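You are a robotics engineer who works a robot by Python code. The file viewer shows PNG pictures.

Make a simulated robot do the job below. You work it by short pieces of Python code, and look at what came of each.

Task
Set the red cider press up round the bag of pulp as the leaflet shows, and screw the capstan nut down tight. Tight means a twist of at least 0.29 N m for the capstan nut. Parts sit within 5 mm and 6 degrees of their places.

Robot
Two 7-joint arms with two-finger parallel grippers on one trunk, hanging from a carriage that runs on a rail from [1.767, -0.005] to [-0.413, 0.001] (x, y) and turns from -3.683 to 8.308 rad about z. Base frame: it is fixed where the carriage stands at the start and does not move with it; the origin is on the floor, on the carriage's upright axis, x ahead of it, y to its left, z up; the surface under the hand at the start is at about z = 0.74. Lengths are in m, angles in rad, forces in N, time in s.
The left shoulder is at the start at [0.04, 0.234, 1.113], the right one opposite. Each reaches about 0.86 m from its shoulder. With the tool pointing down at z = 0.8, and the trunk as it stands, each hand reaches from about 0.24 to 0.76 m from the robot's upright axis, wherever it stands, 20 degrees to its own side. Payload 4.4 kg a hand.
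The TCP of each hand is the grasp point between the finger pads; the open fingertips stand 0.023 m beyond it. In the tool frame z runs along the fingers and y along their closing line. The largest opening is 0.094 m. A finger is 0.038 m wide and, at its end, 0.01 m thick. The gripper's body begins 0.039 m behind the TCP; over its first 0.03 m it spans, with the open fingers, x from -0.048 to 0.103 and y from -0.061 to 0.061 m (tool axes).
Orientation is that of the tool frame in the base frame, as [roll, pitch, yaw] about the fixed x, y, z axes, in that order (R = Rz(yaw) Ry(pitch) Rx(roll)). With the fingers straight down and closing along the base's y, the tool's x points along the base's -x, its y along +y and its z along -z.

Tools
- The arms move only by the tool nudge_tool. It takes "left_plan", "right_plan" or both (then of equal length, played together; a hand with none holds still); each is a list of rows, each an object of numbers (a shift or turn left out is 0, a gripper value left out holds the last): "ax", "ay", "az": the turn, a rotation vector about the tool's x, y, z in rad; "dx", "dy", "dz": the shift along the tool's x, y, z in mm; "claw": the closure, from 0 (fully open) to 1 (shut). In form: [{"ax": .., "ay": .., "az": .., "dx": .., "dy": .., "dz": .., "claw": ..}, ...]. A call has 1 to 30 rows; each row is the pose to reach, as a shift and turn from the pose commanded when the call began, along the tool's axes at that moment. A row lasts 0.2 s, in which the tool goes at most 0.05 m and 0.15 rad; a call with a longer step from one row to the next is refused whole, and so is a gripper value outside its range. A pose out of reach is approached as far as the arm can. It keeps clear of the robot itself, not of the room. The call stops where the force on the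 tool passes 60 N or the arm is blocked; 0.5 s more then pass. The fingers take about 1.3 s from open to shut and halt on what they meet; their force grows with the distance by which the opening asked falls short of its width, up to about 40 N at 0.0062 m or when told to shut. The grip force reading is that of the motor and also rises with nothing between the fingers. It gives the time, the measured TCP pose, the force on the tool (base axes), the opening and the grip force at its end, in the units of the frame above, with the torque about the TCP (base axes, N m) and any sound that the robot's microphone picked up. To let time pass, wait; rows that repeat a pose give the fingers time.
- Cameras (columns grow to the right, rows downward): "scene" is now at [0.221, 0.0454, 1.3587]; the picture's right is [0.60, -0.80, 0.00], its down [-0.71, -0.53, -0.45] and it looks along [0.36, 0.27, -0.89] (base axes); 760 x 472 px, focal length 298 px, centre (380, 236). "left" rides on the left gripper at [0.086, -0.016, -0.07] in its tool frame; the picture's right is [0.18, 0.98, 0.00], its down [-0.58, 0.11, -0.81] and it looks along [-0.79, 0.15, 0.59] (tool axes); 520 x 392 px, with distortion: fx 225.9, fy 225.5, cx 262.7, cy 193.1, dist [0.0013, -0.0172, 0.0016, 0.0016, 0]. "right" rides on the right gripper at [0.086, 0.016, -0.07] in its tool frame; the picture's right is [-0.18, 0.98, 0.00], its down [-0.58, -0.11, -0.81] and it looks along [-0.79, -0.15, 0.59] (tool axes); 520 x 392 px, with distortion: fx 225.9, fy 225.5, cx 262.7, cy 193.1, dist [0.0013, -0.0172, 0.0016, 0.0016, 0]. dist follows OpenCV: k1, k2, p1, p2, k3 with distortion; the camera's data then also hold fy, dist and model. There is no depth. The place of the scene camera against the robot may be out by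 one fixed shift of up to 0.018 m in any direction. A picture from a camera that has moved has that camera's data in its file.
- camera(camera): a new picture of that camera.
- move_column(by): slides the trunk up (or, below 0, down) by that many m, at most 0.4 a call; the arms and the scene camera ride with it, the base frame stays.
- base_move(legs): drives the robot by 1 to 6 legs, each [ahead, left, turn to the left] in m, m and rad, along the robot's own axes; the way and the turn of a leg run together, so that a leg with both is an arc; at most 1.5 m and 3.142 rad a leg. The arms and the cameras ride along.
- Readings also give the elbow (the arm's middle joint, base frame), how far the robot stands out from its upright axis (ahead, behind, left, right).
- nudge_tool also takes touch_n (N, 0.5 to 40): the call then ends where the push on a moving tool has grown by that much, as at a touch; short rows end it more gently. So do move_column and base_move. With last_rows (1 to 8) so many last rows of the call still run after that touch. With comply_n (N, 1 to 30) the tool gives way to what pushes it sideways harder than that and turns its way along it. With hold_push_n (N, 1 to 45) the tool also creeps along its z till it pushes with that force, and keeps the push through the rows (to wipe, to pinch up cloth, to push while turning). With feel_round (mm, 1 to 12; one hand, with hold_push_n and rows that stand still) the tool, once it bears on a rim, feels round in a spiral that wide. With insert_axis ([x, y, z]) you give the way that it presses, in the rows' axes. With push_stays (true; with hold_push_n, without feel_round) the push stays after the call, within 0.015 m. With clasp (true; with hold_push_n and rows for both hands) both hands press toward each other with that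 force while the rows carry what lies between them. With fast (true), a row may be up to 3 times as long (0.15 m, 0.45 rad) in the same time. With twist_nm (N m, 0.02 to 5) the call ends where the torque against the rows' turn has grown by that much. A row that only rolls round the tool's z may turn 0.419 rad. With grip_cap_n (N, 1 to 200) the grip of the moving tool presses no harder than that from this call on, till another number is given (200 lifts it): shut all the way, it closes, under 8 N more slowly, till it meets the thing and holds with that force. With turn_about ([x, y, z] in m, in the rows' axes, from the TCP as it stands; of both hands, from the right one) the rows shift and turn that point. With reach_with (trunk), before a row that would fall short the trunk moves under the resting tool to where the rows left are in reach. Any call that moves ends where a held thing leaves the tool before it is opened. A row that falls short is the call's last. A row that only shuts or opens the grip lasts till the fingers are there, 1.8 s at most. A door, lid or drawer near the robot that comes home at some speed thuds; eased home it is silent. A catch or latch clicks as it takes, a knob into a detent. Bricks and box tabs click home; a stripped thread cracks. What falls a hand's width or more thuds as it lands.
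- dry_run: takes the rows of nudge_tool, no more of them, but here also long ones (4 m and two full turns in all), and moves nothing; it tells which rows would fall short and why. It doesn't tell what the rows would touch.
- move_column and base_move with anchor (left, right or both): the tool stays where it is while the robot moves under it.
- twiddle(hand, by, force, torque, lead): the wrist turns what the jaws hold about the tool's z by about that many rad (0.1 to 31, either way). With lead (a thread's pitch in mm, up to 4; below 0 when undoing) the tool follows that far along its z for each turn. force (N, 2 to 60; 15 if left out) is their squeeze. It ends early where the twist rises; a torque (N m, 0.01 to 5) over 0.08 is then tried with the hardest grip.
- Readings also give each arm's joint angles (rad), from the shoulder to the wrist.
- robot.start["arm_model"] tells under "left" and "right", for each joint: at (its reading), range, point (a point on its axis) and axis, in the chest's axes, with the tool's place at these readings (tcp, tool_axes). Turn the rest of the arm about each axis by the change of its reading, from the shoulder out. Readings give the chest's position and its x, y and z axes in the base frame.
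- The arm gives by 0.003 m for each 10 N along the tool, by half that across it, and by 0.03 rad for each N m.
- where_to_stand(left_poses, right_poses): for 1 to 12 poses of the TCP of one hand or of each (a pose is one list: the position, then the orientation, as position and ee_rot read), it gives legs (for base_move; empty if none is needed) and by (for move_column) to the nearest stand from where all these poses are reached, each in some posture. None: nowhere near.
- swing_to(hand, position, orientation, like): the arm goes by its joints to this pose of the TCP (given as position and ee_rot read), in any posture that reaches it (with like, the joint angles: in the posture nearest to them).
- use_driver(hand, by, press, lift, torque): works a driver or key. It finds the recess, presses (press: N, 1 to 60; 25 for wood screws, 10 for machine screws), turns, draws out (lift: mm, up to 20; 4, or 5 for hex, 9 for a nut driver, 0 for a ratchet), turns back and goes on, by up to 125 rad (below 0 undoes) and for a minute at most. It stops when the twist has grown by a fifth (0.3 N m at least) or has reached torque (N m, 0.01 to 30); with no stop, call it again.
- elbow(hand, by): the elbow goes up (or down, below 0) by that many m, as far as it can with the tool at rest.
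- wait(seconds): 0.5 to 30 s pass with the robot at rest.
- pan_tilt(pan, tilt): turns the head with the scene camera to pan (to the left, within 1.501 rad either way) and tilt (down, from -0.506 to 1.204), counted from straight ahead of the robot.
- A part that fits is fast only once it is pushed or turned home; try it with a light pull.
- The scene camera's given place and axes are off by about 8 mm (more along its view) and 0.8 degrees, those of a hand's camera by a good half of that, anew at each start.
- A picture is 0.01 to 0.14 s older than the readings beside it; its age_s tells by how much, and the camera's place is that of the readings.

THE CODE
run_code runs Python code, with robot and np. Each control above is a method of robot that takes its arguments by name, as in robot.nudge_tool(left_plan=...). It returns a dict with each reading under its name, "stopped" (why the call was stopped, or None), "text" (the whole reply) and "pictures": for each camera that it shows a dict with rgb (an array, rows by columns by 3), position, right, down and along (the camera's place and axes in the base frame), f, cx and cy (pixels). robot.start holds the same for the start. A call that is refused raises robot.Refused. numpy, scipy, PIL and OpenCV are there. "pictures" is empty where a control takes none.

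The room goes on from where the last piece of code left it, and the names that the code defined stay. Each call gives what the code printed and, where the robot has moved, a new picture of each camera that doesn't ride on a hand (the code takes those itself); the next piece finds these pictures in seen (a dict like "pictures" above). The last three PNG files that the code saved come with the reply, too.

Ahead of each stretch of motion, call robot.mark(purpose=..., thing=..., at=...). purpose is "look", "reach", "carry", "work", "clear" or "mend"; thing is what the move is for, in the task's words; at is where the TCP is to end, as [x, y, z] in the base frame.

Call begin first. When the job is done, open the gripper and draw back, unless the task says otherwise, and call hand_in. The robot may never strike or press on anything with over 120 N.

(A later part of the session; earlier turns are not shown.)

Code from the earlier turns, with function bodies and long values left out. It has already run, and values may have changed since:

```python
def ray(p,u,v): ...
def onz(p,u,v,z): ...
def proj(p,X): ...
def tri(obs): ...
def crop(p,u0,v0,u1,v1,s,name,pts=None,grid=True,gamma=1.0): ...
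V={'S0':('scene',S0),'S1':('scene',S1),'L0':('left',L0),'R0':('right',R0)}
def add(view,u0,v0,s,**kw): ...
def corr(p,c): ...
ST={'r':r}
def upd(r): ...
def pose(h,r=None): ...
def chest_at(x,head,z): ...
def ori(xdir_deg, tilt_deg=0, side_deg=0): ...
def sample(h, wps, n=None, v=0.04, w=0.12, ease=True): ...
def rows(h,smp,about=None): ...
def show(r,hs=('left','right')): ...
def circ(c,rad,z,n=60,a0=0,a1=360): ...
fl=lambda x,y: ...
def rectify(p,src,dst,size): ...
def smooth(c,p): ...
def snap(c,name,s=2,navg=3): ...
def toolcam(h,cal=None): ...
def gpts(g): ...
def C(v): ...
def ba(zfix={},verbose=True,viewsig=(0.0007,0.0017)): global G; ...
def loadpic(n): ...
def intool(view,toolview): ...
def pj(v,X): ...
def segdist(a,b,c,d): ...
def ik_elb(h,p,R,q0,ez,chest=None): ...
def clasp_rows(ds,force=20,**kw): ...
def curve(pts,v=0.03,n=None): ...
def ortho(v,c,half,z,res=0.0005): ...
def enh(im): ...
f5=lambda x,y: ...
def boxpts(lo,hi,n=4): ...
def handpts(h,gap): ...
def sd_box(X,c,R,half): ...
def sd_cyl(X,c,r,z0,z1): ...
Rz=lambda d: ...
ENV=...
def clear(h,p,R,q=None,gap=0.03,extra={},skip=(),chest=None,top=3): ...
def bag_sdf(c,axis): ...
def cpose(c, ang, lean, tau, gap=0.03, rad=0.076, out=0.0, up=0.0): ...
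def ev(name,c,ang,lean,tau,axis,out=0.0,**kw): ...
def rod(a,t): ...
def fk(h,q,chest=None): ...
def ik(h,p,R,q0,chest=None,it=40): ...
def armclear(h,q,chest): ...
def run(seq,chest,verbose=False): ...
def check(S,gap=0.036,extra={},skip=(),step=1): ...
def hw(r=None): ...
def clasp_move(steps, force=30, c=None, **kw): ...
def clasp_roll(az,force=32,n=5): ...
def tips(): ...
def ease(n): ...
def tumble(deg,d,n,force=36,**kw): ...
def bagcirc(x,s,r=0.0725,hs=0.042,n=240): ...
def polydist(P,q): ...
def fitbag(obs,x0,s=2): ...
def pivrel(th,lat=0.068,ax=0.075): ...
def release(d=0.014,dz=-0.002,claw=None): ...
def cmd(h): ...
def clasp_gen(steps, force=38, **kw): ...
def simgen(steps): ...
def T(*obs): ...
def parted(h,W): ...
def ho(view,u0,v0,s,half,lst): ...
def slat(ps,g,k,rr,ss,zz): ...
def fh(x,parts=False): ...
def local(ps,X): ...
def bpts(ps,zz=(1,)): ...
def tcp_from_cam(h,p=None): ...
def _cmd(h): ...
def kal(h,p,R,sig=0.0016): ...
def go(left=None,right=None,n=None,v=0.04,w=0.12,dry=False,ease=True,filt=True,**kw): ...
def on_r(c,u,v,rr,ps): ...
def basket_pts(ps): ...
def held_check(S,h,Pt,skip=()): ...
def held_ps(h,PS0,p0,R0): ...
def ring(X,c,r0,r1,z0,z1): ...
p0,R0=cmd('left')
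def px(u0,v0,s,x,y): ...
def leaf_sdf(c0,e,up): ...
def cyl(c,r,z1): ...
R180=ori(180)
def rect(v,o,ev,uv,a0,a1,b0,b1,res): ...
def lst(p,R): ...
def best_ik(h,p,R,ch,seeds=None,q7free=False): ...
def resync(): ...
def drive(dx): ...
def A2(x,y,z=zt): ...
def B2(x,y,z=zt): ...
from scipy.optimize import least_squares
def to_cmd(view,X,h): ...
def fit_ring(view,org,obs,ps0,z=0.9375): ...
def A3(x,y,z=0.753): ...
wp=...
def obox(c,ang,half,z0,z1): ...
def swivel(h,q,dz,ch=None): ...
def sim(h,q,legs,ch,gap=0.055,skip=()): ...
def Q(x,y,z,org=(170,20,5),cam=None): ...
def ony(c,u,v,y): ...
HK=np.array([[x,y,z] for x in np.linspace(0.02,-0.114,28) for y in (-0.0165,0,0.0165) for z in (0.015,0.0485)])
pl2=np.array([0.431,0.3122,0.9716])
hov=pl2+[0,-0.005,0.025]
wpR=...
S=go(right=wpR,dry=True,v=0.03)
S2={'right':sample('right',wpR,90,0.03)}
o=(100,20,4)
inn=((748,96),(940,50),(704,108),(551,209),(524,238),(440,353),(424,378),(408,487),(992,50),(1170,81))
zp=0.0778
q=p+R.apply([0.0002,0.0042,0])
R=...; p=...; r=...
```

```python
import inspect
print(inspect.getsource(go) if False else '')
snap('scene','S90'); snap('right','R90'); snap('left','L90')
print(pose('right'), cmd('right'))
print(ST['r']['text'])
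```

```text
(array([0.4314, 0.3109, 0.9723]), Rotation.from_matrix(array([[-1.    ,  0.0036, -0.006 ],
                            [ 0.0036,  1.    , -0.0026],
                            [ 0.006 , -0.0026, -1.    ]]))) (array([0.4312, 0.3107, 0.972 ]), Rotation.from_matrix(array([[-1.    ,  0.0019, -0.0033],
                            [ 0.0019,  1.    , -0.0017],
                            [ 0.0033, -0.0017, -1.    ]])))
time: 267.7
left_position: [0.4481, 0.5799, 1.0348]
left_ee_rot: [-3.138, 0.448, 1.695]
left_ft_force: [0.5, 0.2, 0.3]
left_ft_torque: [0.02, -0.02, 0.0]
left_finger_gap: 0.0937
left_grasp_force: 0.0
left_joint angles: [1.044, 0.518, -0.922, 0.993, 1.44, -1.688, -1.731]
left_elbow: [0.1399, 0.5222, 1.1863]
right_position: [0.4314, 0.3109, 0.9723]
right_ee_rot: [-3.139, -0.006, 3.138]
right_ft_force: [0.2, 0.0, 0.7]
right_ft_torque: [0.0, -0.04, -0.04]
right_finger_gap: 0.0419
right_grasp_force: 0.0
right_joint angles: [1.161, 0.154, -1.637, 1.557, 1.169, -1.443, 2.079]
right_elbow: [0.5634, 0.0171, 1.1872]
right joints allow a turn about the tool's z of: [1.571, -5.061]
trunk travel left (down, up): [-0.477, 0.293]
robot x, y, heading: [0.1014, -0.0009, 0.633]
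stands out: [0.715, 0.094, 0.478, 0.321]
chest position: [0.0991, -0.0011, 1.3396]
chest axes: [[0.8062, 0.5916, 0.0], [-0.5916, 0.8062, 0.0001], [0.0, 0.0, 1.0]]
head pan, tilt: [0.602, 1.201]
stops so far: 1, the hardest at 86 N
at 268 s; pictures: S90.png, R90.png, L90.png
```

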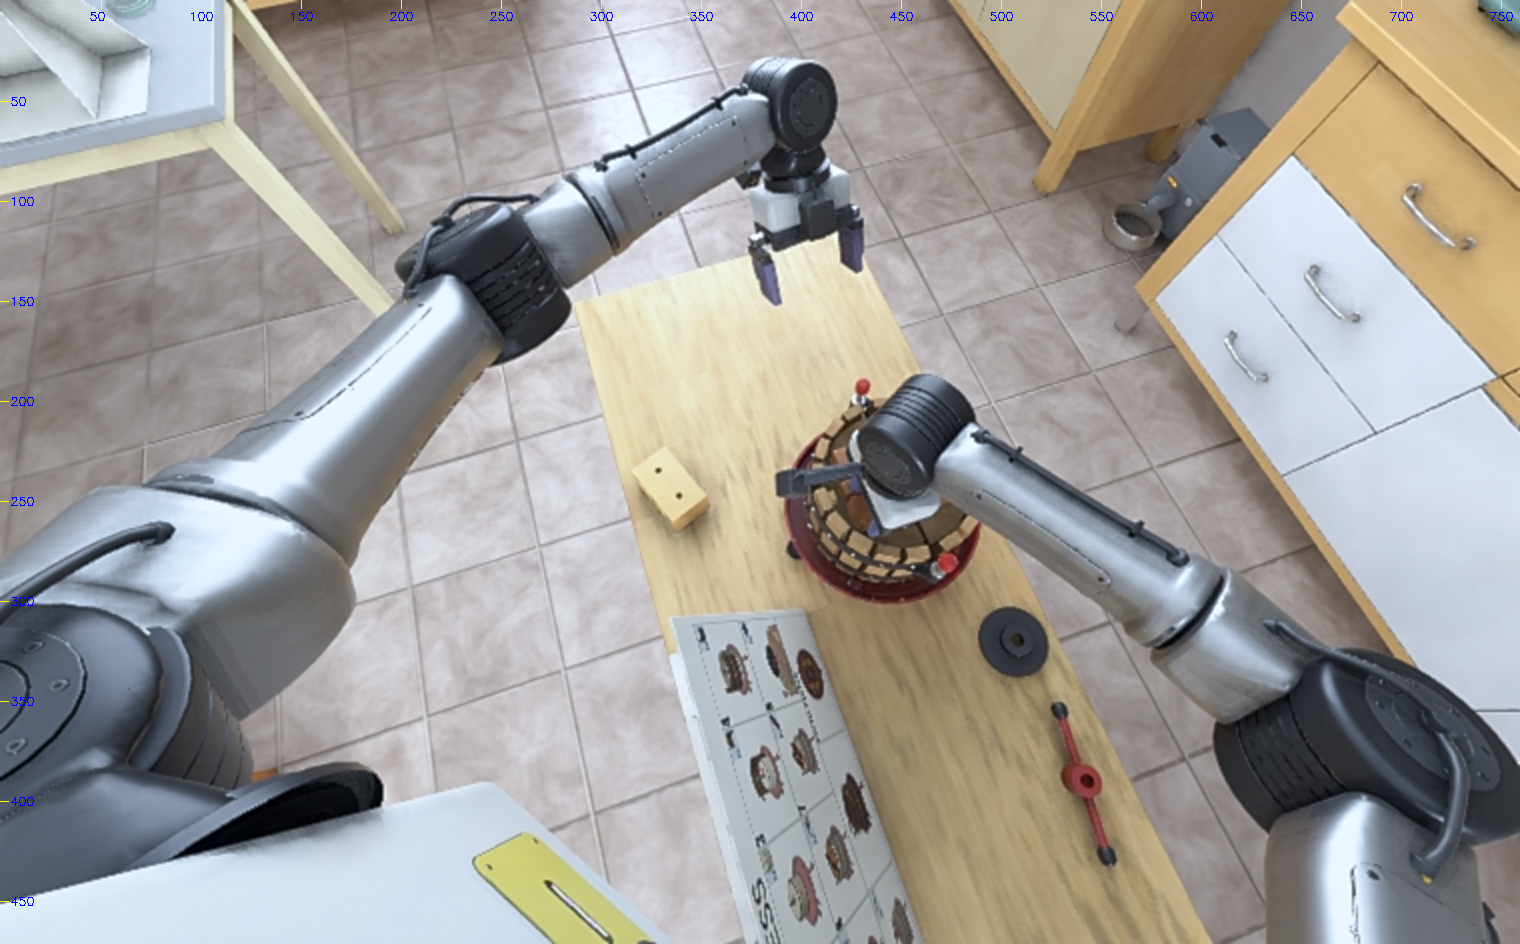

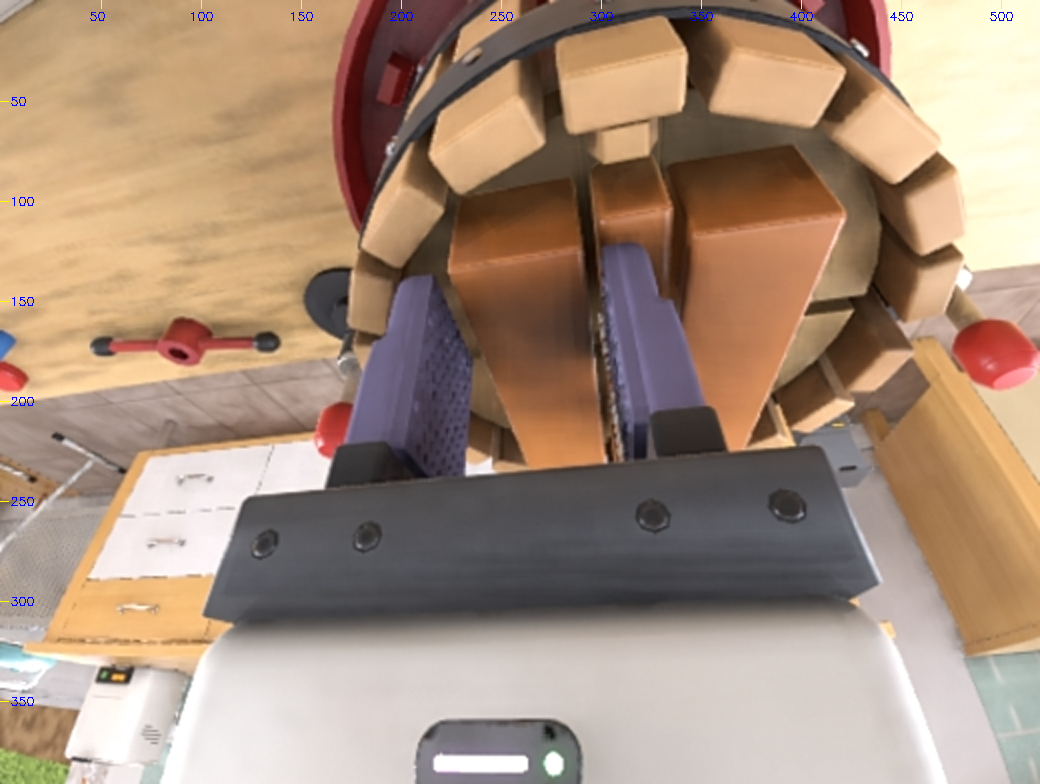

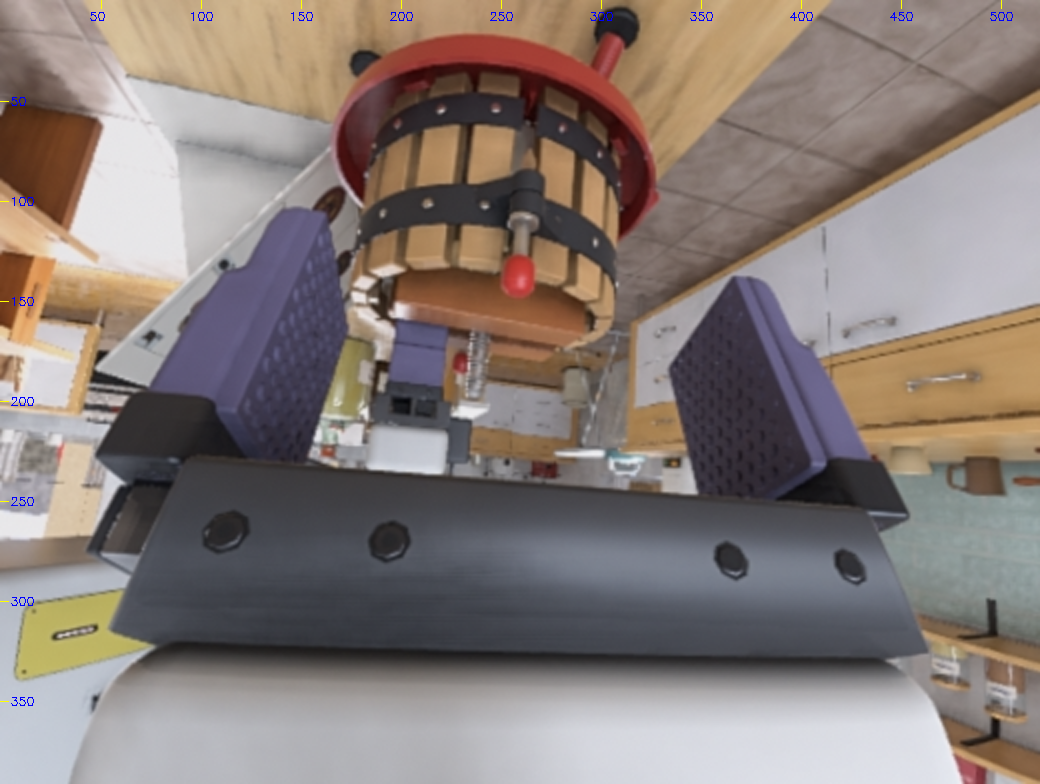

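```python
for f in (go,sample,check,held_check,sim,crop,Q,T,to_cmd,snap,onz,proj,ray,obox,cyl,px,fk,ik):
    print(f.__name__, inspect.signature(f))
print(list(ENV.keys()))
ENV['b2']=ENV['b1']+np.array([0,-0.0575,0])
print(ENV['b1'].min(0),ENV['b1'].max(0),ENV['b2'].min(0),ENV['b2'].max(0))
p0,R0=cmd('right')
W0=np.array([0.5945,0.126])
wp=[((p0[0],p0[1],1.005),R0,None),((0.44,0.27,1.03),ori(186),0.5),((0.52,0.17,1.02),ori(205),0.4),((0.585,0.13,0.93),ori(217),0.35),((W0[0],W0[1],0.815),ori(220),0.35)]
S={'right':sample('right',wp,60)}
print(check(S,0.06,()))
```

```text
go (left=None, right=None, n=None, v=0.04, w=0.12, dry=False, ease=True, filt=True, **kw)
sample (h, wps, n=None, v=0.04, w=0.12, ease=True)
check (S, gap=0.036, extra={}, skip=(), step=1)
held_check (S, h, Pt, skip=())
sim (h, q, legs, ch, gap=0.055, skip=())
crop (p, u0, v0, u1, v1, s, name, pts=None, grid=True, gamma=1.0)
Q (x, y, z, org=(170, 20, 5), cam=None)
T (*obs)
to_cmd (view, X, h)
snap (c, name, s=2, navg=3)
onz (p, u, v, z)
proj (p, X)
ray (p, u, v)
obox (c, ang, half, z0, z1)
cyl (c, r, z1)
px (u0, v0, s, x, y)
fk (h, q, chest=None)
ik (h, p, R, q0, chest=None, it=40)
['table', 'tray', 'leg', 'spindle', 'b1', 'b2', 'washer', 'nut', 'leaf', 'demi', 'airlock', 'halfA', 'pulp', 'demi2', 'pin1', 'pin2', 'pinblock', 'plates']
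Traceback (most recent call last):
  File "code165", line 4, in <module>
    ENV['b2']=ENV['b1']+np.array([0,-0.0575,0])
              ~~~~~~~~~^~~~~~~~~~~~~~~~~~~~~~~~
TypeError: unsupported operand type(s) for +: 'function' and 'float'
at 268 s; pictures: none, as the robot has not moved
```

```python
b1f=ENV['b1']
ENV['b2']=lambda P,f=b1f: f(np.asarray(P)+np.array([0,0.0575,0]))
print(ENV['b1'](np.array([[0.477,0.368,0.96],[0.477,0.311,0.96]])),ENV['b2'](np.array([[0.477,0.368,0.96],[0.477,0.311,0.96]])))
p0,R0=cmd('right')
W0=np.array([0.5945,0.126])
wp=[((p0[0],p0[1],1.005),R0,None),((0.44,0.27,1.03),ori(186),0.5),((0.52,0.17,1.02),ori(205),0.4),((0.585,0.13,0.93),ori(217),0.35),((W0[0],W0[1],0.815),ori(220),0.35)]
S={'right':sample('right',wp,60)}
print(check(S,0.05))
```

```text
[0.008  0.0418] [0.0413 0.008 ]
right min [(0.004, 'fing', 'b1', 0), (0.008, 'fing', 'b2', 0), (0.011, 'fing', 'plates', 0), (0.015, 'fing', 'halfA', 0), (0.019, 'fing', 'spindle', 1)] limit margin 0.49 err 0.1 q [ 1.01  0.58 -1.79  1.44  1.1  -1.03  0.99] elb [ 0.5982 -0.1465  1.1577]
None
at 268 s; pictures: none, as the robot has not moved
```

```python
robot.mark(purpose='reach',thing='black washer',at=[0.5945,0.126,0.773])
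r=go(right=wp,n=20)
show(r,['right'])
snap('scene','S91'); snap('right','R91')
```

```text
t 272.1 stopped: None | chest [0.0991, -0.0013, 1.34] [0.1014, -0.0009, 0.633]
  right [0.592  0.1243 0.8157] xdir -139.9 z [ 0.003 -0.005 -1.   ] F [0.1, -0.1, -0.1] T [-0.03, 0.03, 0.02] gap 0.0612 0.1 
     q [1.005, 0.579, -1.784, 1.454, 1.094, -1.035, 0.998] elb [0.6008, -0.1458, 1.1598]
   ["right joints allow a turn about the tool's z of: [3.142, -4.189]", 'stops so far: 1, the hardest at 86 N']
  est right [0.5938 0.1254 0.8156] [ 0.0021 -0.0025 -1.    ]
t 272.1 stopped: None | chest [0.0991, -0.0013, 1.34] [0.1014, -0.0009, 0.633]
  right [0.592  0.1243 0.8157] xdir -139.9 z [ 0.003 -0.005 -1.   ] F [0.1, -0.1, -0.1] T [-0.03, 0.03, 0.02] gap 0.0612 0.1 
     q [1.005, 0.579, -1.784, 1.454, 1.094, -1.035, 0.998] elb [0.6008, -0.1458, 1.1598]
   ["right joints allow a turn about the tool's z of: [3.142, -4.189]", 'stops so far: 1, the hardest at 86 N']
at 272 s; pictures: scene, S91.png, R91.png
```

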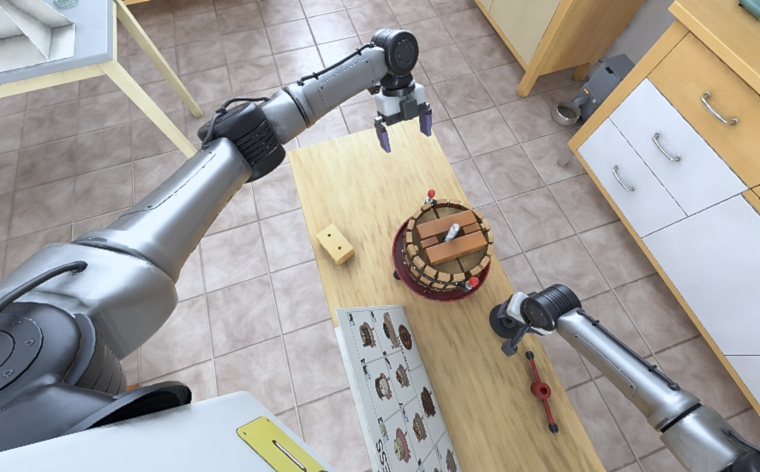

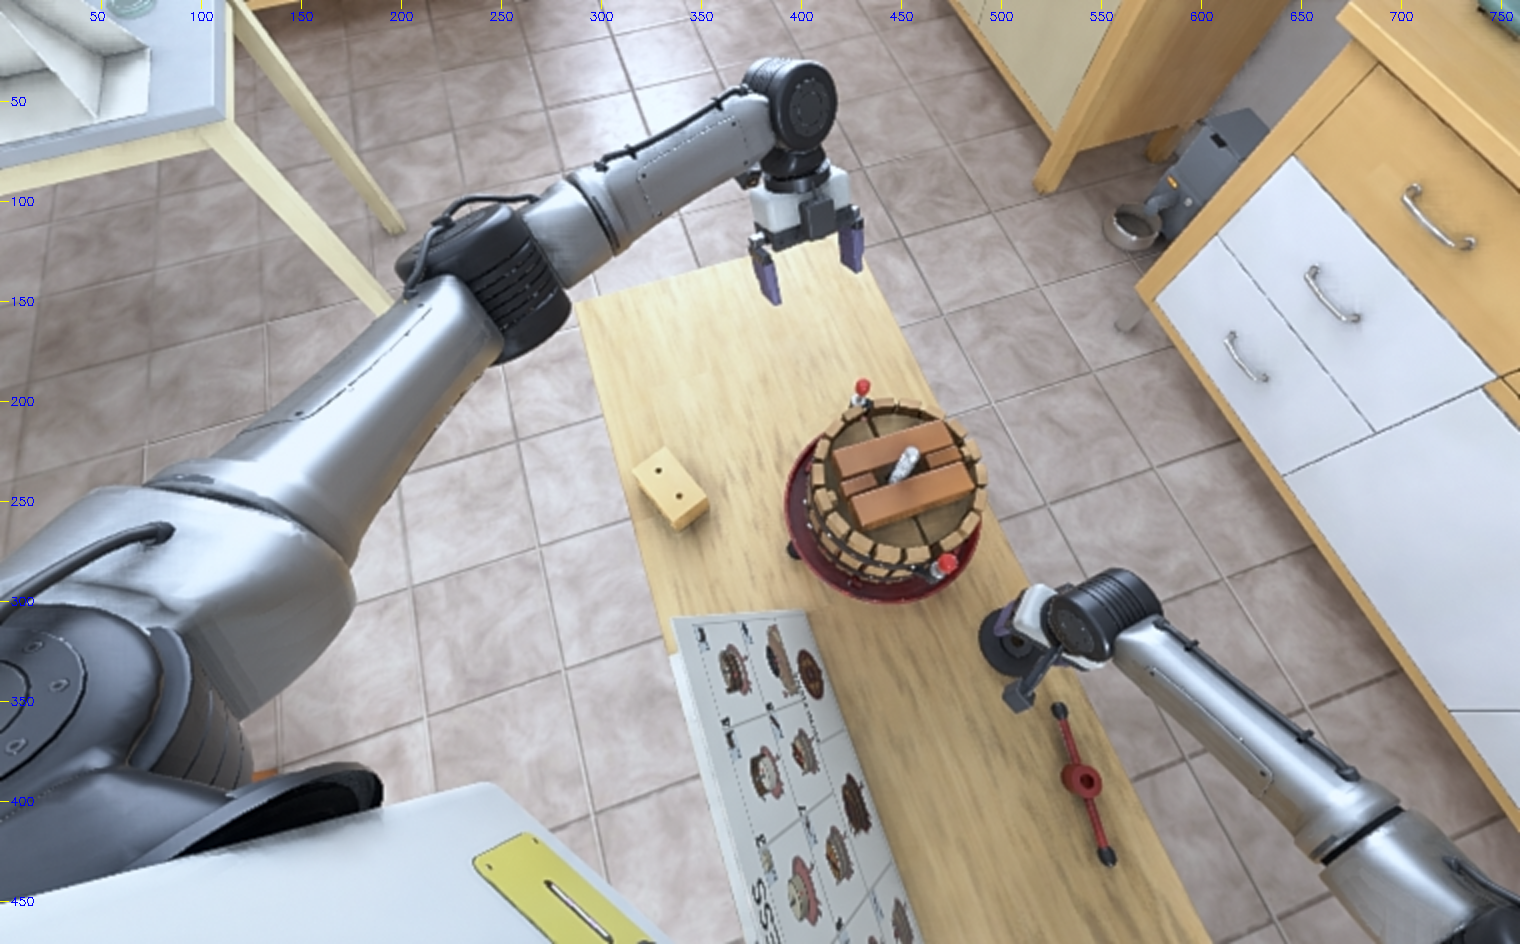

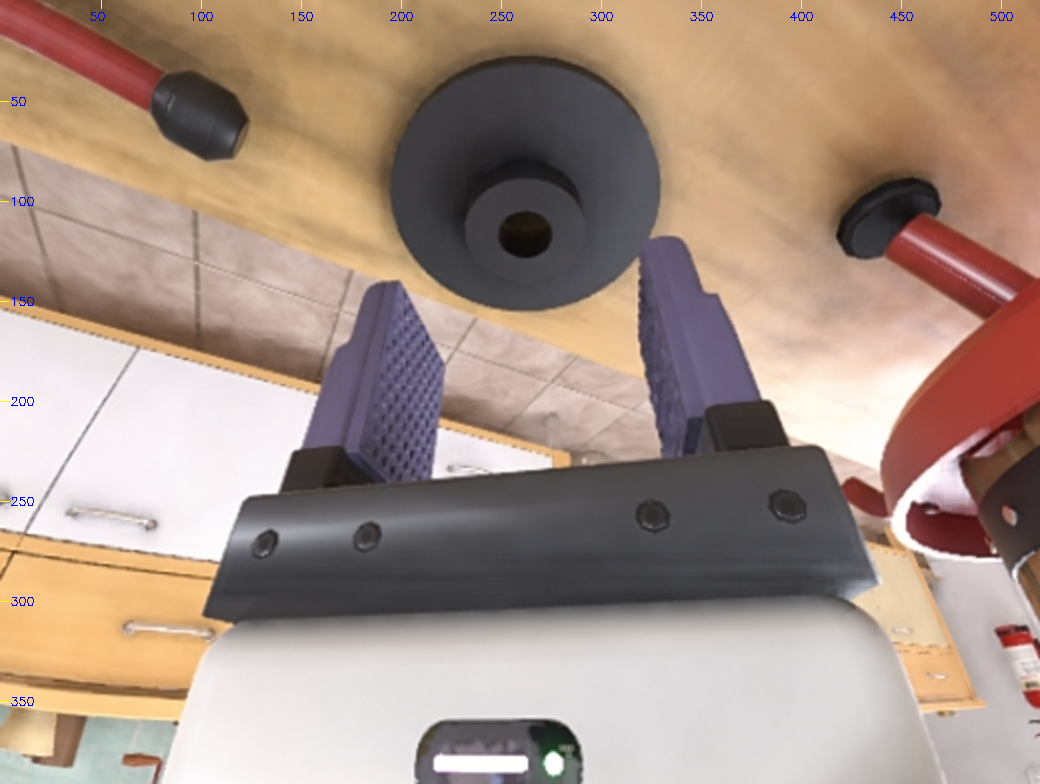

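```python
crop(V['R91'][1],185,15,345,165,7,'c1.png',gamma=0.6)
crop(V['S91'][1],385,180,505,310,8,'c2.png')
```

```text
at 272 s; pictures: c1.png, c2.png
```

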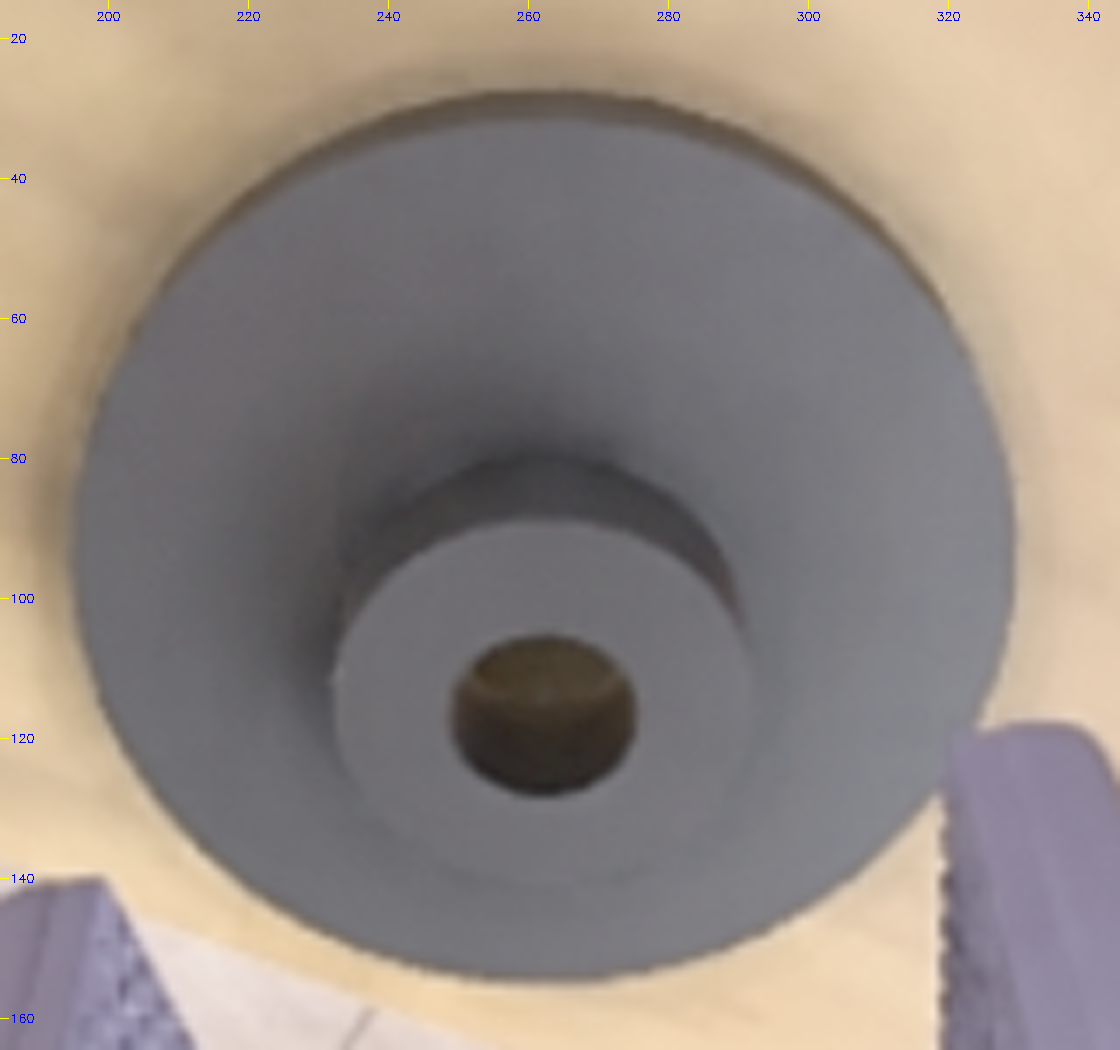

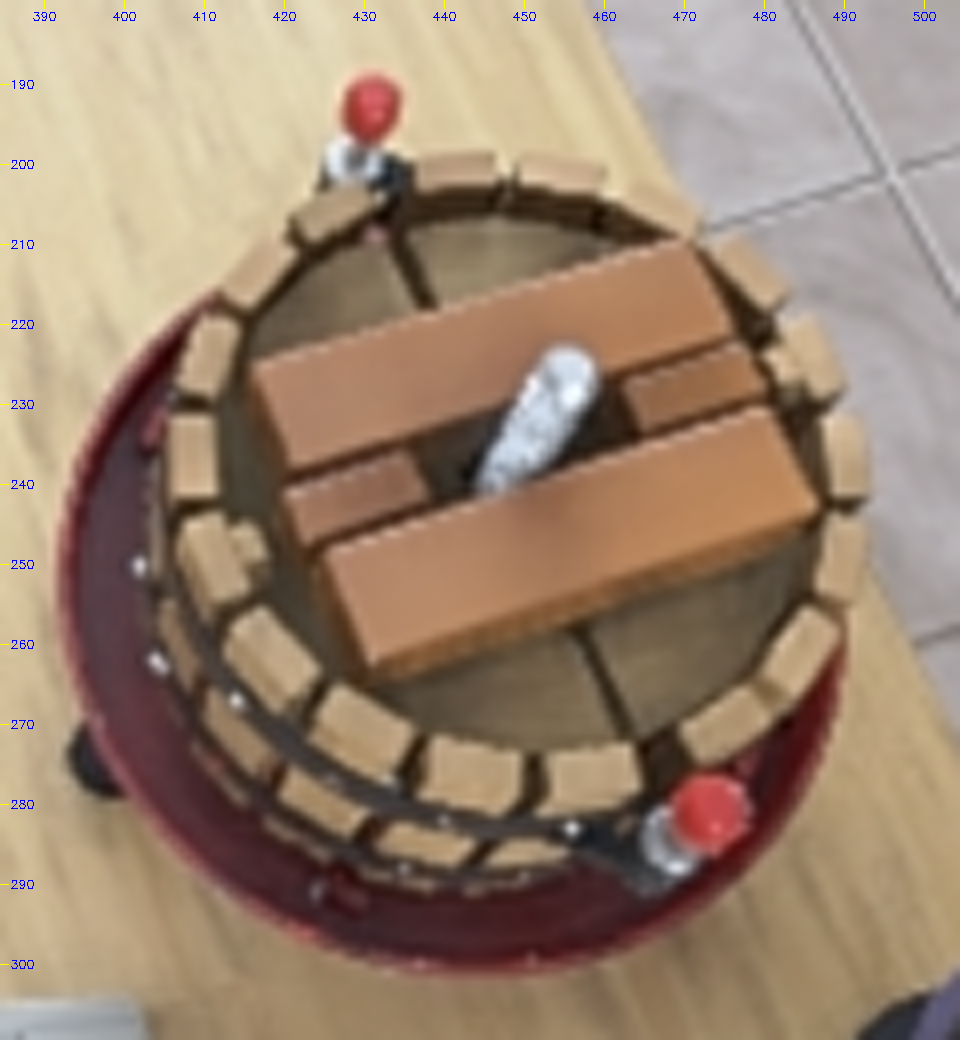

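```python
cam=C('R91')
org=(185,15,7)
def P3(x,y,z): 
    u,v=px(*org,x,y); return onz(cam,u,v,z)
disc_bot=[(540,89),(400,112),(700,115),(250,195),(850,205)]
disc_top=[(540,119),(400,140),(700,140),(72,540),(1016,540),(540,983),(200,835),(880,850),(350,945),(730,950),(100,700),(990,690)]
hub_base=[(545,452),(450,475),(640,475)]
hub_top=[(545,517),(440,540),(650,540),(332,700),(753,700),(545,885),(380,590),(710,592)]
bore_top=[(545,633),(451,715),(637,715),(545,797),(478,772),(612,772),(480,657),(610,657)]
bore_bot=[(545,706),(490,695),(600,692)]
def res(p):
    cx,cy,rd,rh,rb,zd,zh=p
    out=[]
    for pts,z,rr in((disc_bot,0.7395,rd),(disc_top,zd,rd),(hub_base,zd,rh),(hub_top,zh,rh),(bore_top,zh,rb),(bore_bot,0.7395,rb)):
        for x,y in pts:
            X=P3(x,y,z); out.append((np.hypot(X[0]-cx,X[1]-cy)-rr)*1000)
    return out
s=least_squares(res,[0.594,0.125,0.043,0.018,0.008,0.746,0.758])
print(s.x.round(4),np.round(s.fun,1))
Wc=np.array([s.x[0],s.x[1],s.x[6]])
print(to_cmd('R91',Wc,'right'))
```

```text
[0.5955 0.1253 0.0467 0.0203 0.0092 0.7431 0.755 ] [ 0.7  0.5  0.5  0.1 -0.1 -0.2 -0.2 -0.1 -0.  -0.1  0.1 -1.1 -0.3  0.1  0.4  0.1 -0.1 -0.2 -0.3 -0.3  0.2  0.2  0.2  0.2 -0.2  0.4 -0.1 -0.2  0.1 -0.2 -0.3
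 -0.1 -0.2 -0.1 -0.1 -0.1  0.   0.5  0.4]
[0.5958 0.1257 0.7547]
at 272 s; pictures: none, as the robot has not moved
```

```python
robot.mark(purpose='reach',thing='black washer',at=[0.5958,0.1257,0.7705])
r=go(right=[((0.5958,0.1257,0.795),ori(220),0.42),((0.5958,0.1257,0.7705),ori(220),0.46)],n=6,touch_n=6)
r=go(right=[(cmd('right')[0],None,1.0)],n=1)
snap('right','R92')
```

```text
t 274.3 stopped: None | chest [0.099, -0.0011, 1.34] [0.1014, -0.0009, 0.633]
  right [0.5955 0.1258 0.7686] xdir -140.1 z [-0.003 -0.002 -1.   ] F [-0.2, -0.3, 2.2] T [-0.05, -0.07, -0.05] gap 0.0512 0.1 
     q [0.932, 0.515, -1.773, 1.288, 1.103, -0.958, 0.918] elb [0.5775, -0.1322, 1.1317]
   ["right joints allow a turn about the tool's z of: [3.142, -4.014]", 'stops so far: 1, the hardest at 86 N']
  est right [0.5958 0.1261 0.7699] [-0.0026 -0.001  -1.    ]
t 275.5 stopped: None | chest [0.0991, -0.0011, 1.34] [0.1014, -0.0009, 0.633]
  right [0.5954 0.1258 0.7687] xdir -139.9 z [-0.002  0.002 -1.   ] F [0.1, -0.3, 0.4] T [0.14, 0.13, 0.04] gap 0.0389 39.9 
     q [0.93, 0.517, -1.773, 1.292, 1.096, -0.955, 0.923] elb [0.5797, -0.1344, 1.1306]
   ["right joints allow a turn about the tool's z of: [3.142, -4.014]", 'stops so far: 1, the hardest at 86 N']
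  est right [0.5957 0.1261 0.7699] [-0.002   0.0003 -1.    ]
at 276 s; pictures: scene, R92.png
```

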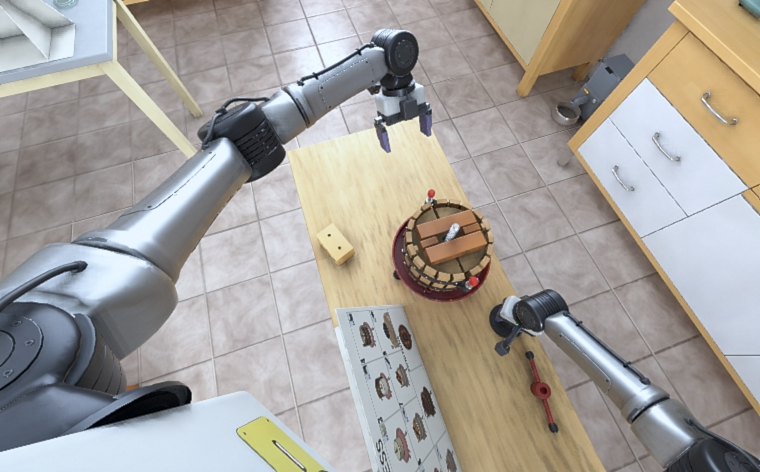

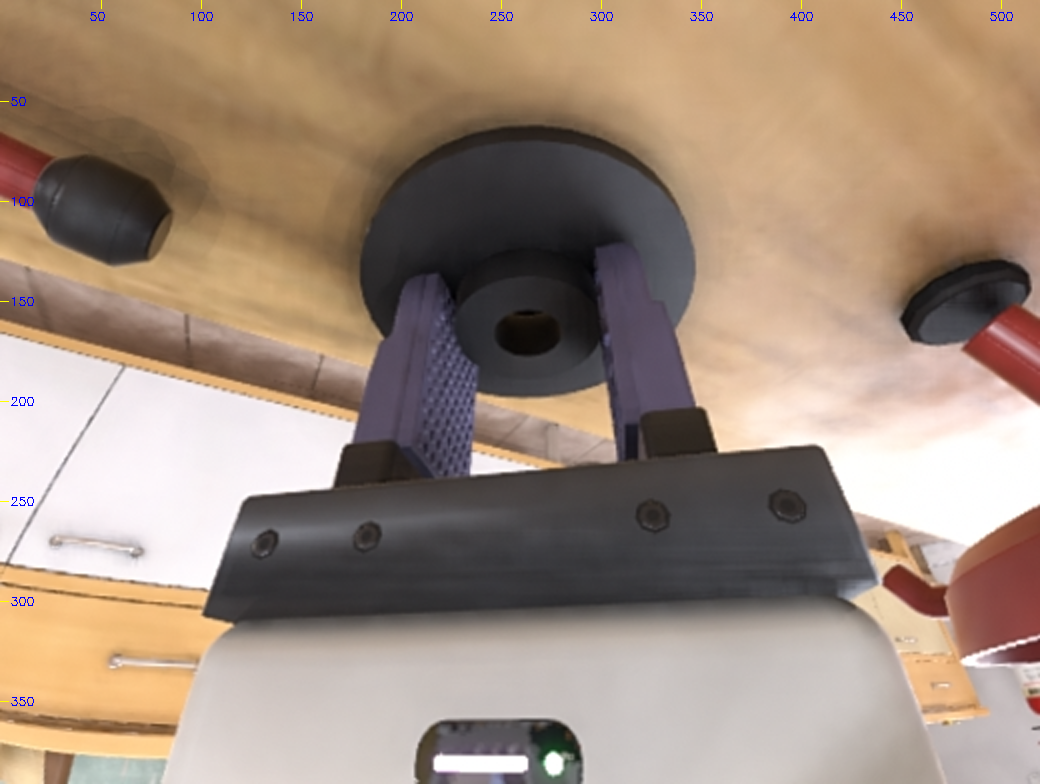

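```python
p0,R0=cmd('right')
wp=[((p0[0],p0[1],0.82),ori(220),None),((0.585,0.135,0.95),ori(220),None),((0.545,0.195,1.035),ori(220),None),((0.50,0.275,1.048),ori(220),None)]
S={'right':sample('right',wp,60)}
th=np.linspace(0,2*np.pi,24,endpoint=False)
Wt=np.c_[0.047*np.cos(th),0.047*np.sin(th),np.full(24,0.031)]
check(S,0.04,skip=('washer',)); print(held_check(S,'right',Wt,skip=('washer','table')))
robot.mark(purpose='carry',thing='black washer',at=[0.477,0.34,0.983])
r=go(right=wp,n=18)
snap('right','R93'); snap('left','L93'); snap('scene','S93')
```

```text
right min [(0.011, 'fing', 'table', 0), (0.034, 'fing', 'spindle', 59), (0.048, 'fing', 'nut', 0), (0.051, 'hold', 'nut', 0), (0.051, 'rail', 'nut', 0)] limit margin 0.54 err 0.1 q [ 1.32  0.33 -1.62  1.68  1.32 -1.47  1.31] elb [ 0.6086 -0.0309  1.2498]
[('spindle', (0.0198, 59)), ('nut', (0.036, 0)), ('pin2', (0.043, 45)), ('halfA', (0.0621, 38)), ('b2', (0.0631, 52)), ('leg', (0.064, 11))]
None
t 279.5 stopped: None | chest [0.0996, -0.0001, 1.3387] [0.1014, -0.0009, 0.633]
  right [0.5005 0.2753 1.0481] xdir -139.9 z [-0.001  0.001 -1.   ] F [0.1, 0.1, -3.6] T [-0.02, -0.01, -0.03] gap 0.0389 39.8 
     q [1.339, 0.33, -1.632, 1.688, 1.337, -1.461, 1.312] elb [0.6091, -0.0288, 1.251]
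   ["right joints allow a turn about the tool's z of: [1.745, -4.363]", 'stops so far: 1, the hardest at 86 N']
  est right [0.5004 0.2755 1.0484] [-0.0007  0.0008 -1.    ]
at 280 s; pictures: scene, R93.png, L93.png, S93.png
```

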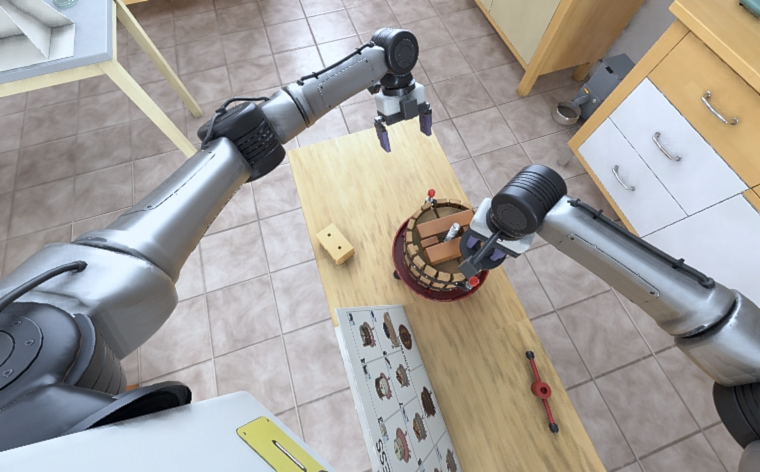

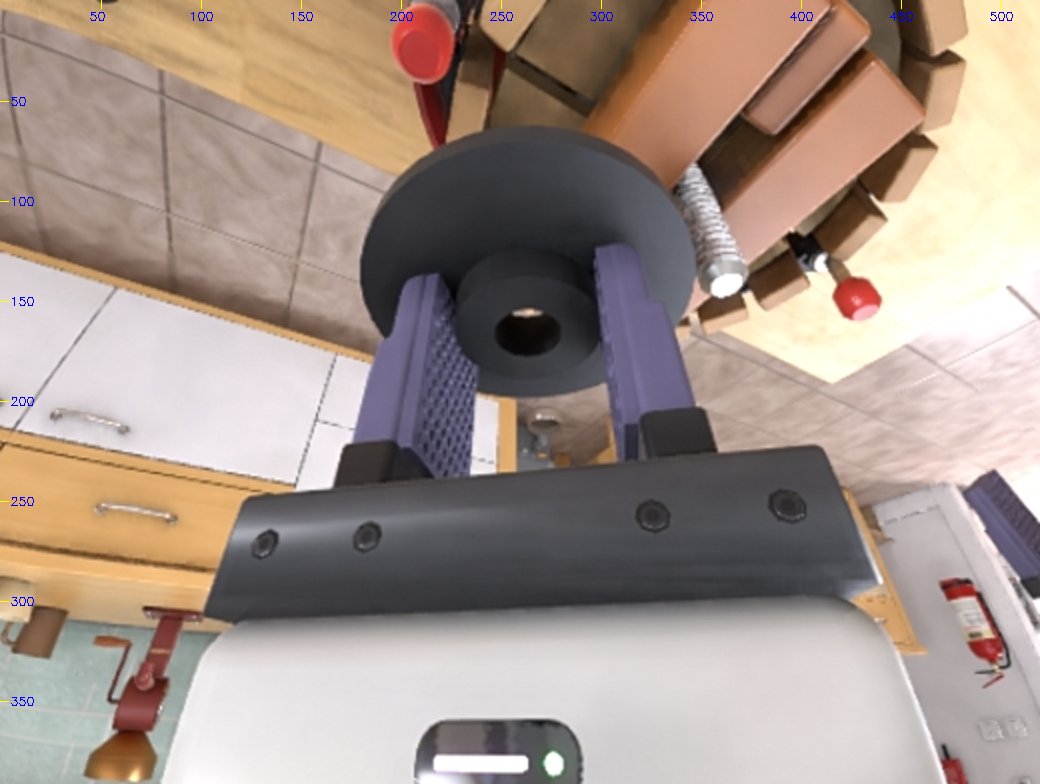

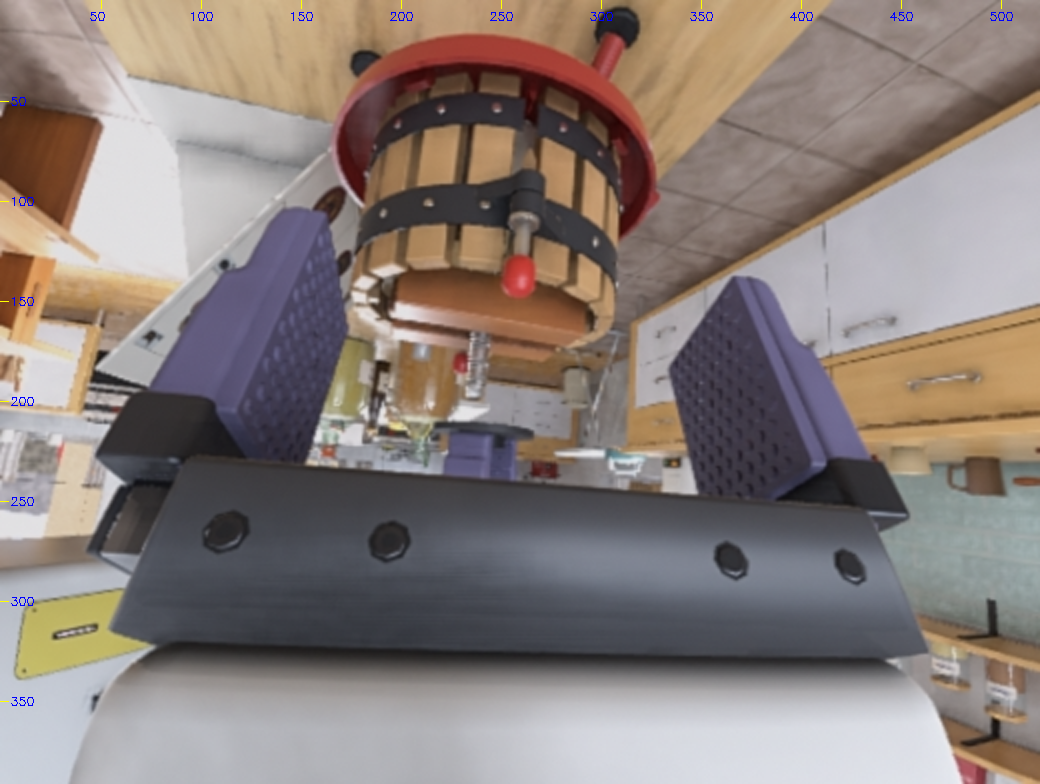

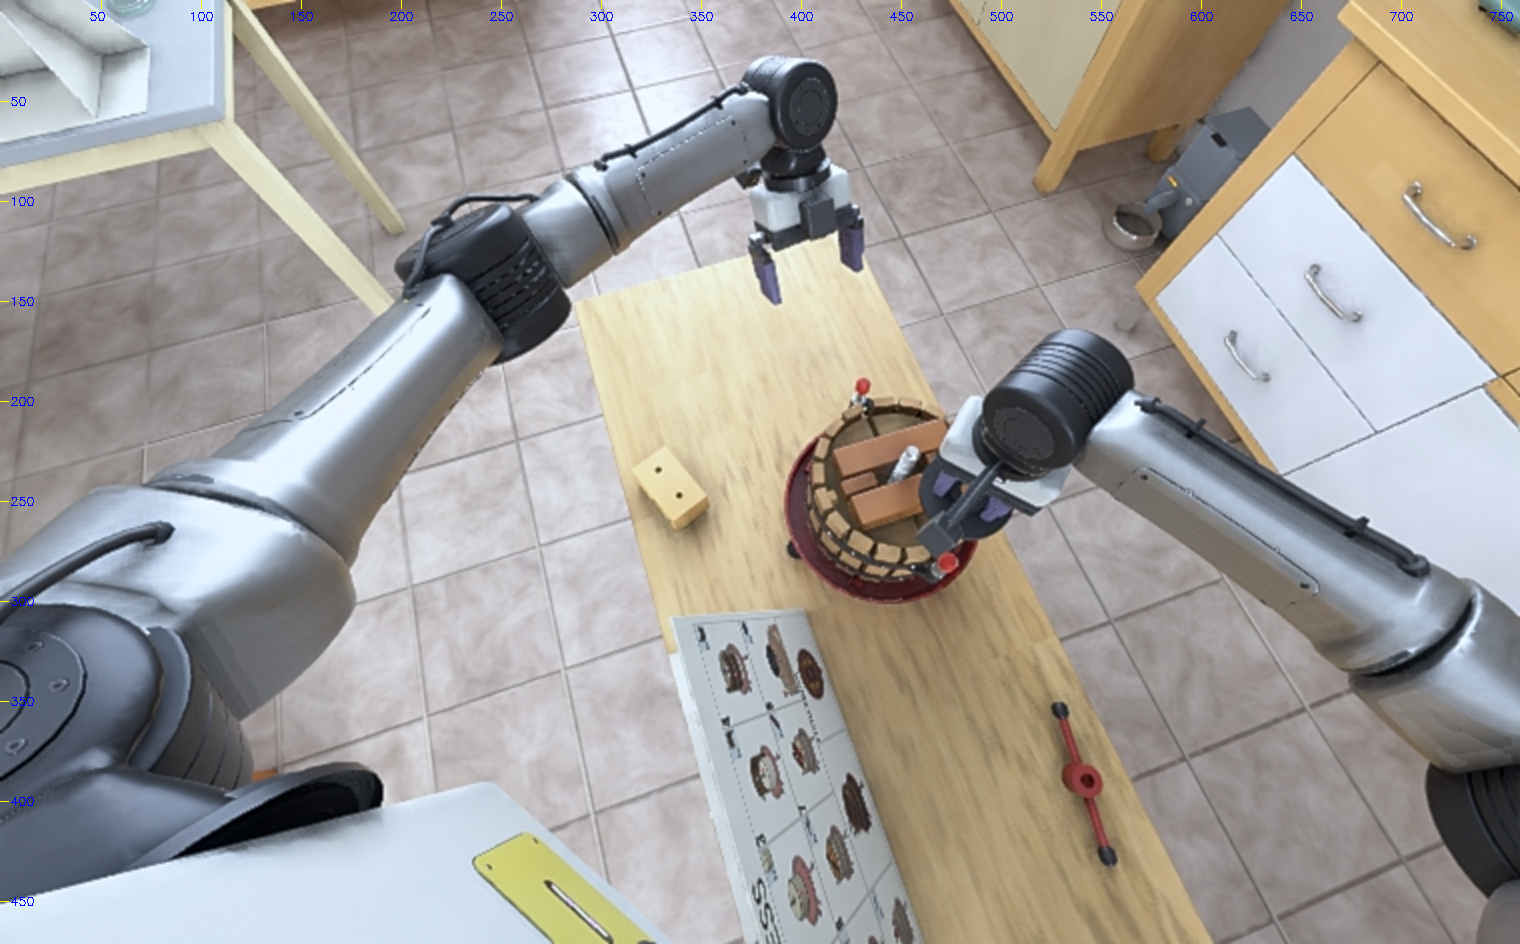

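```python
crop(V['R93'][1],220,70,390,190,7,'c1.png',gamma=0.7)
crop(V['L93'][1],200,155,280,245,12,'c2.png')
crop(V['S93'][1],435,210,475,250,20,'c3.png')
```

```text
at 280 s; pictures: c1.png, c2.png, c3.png
```

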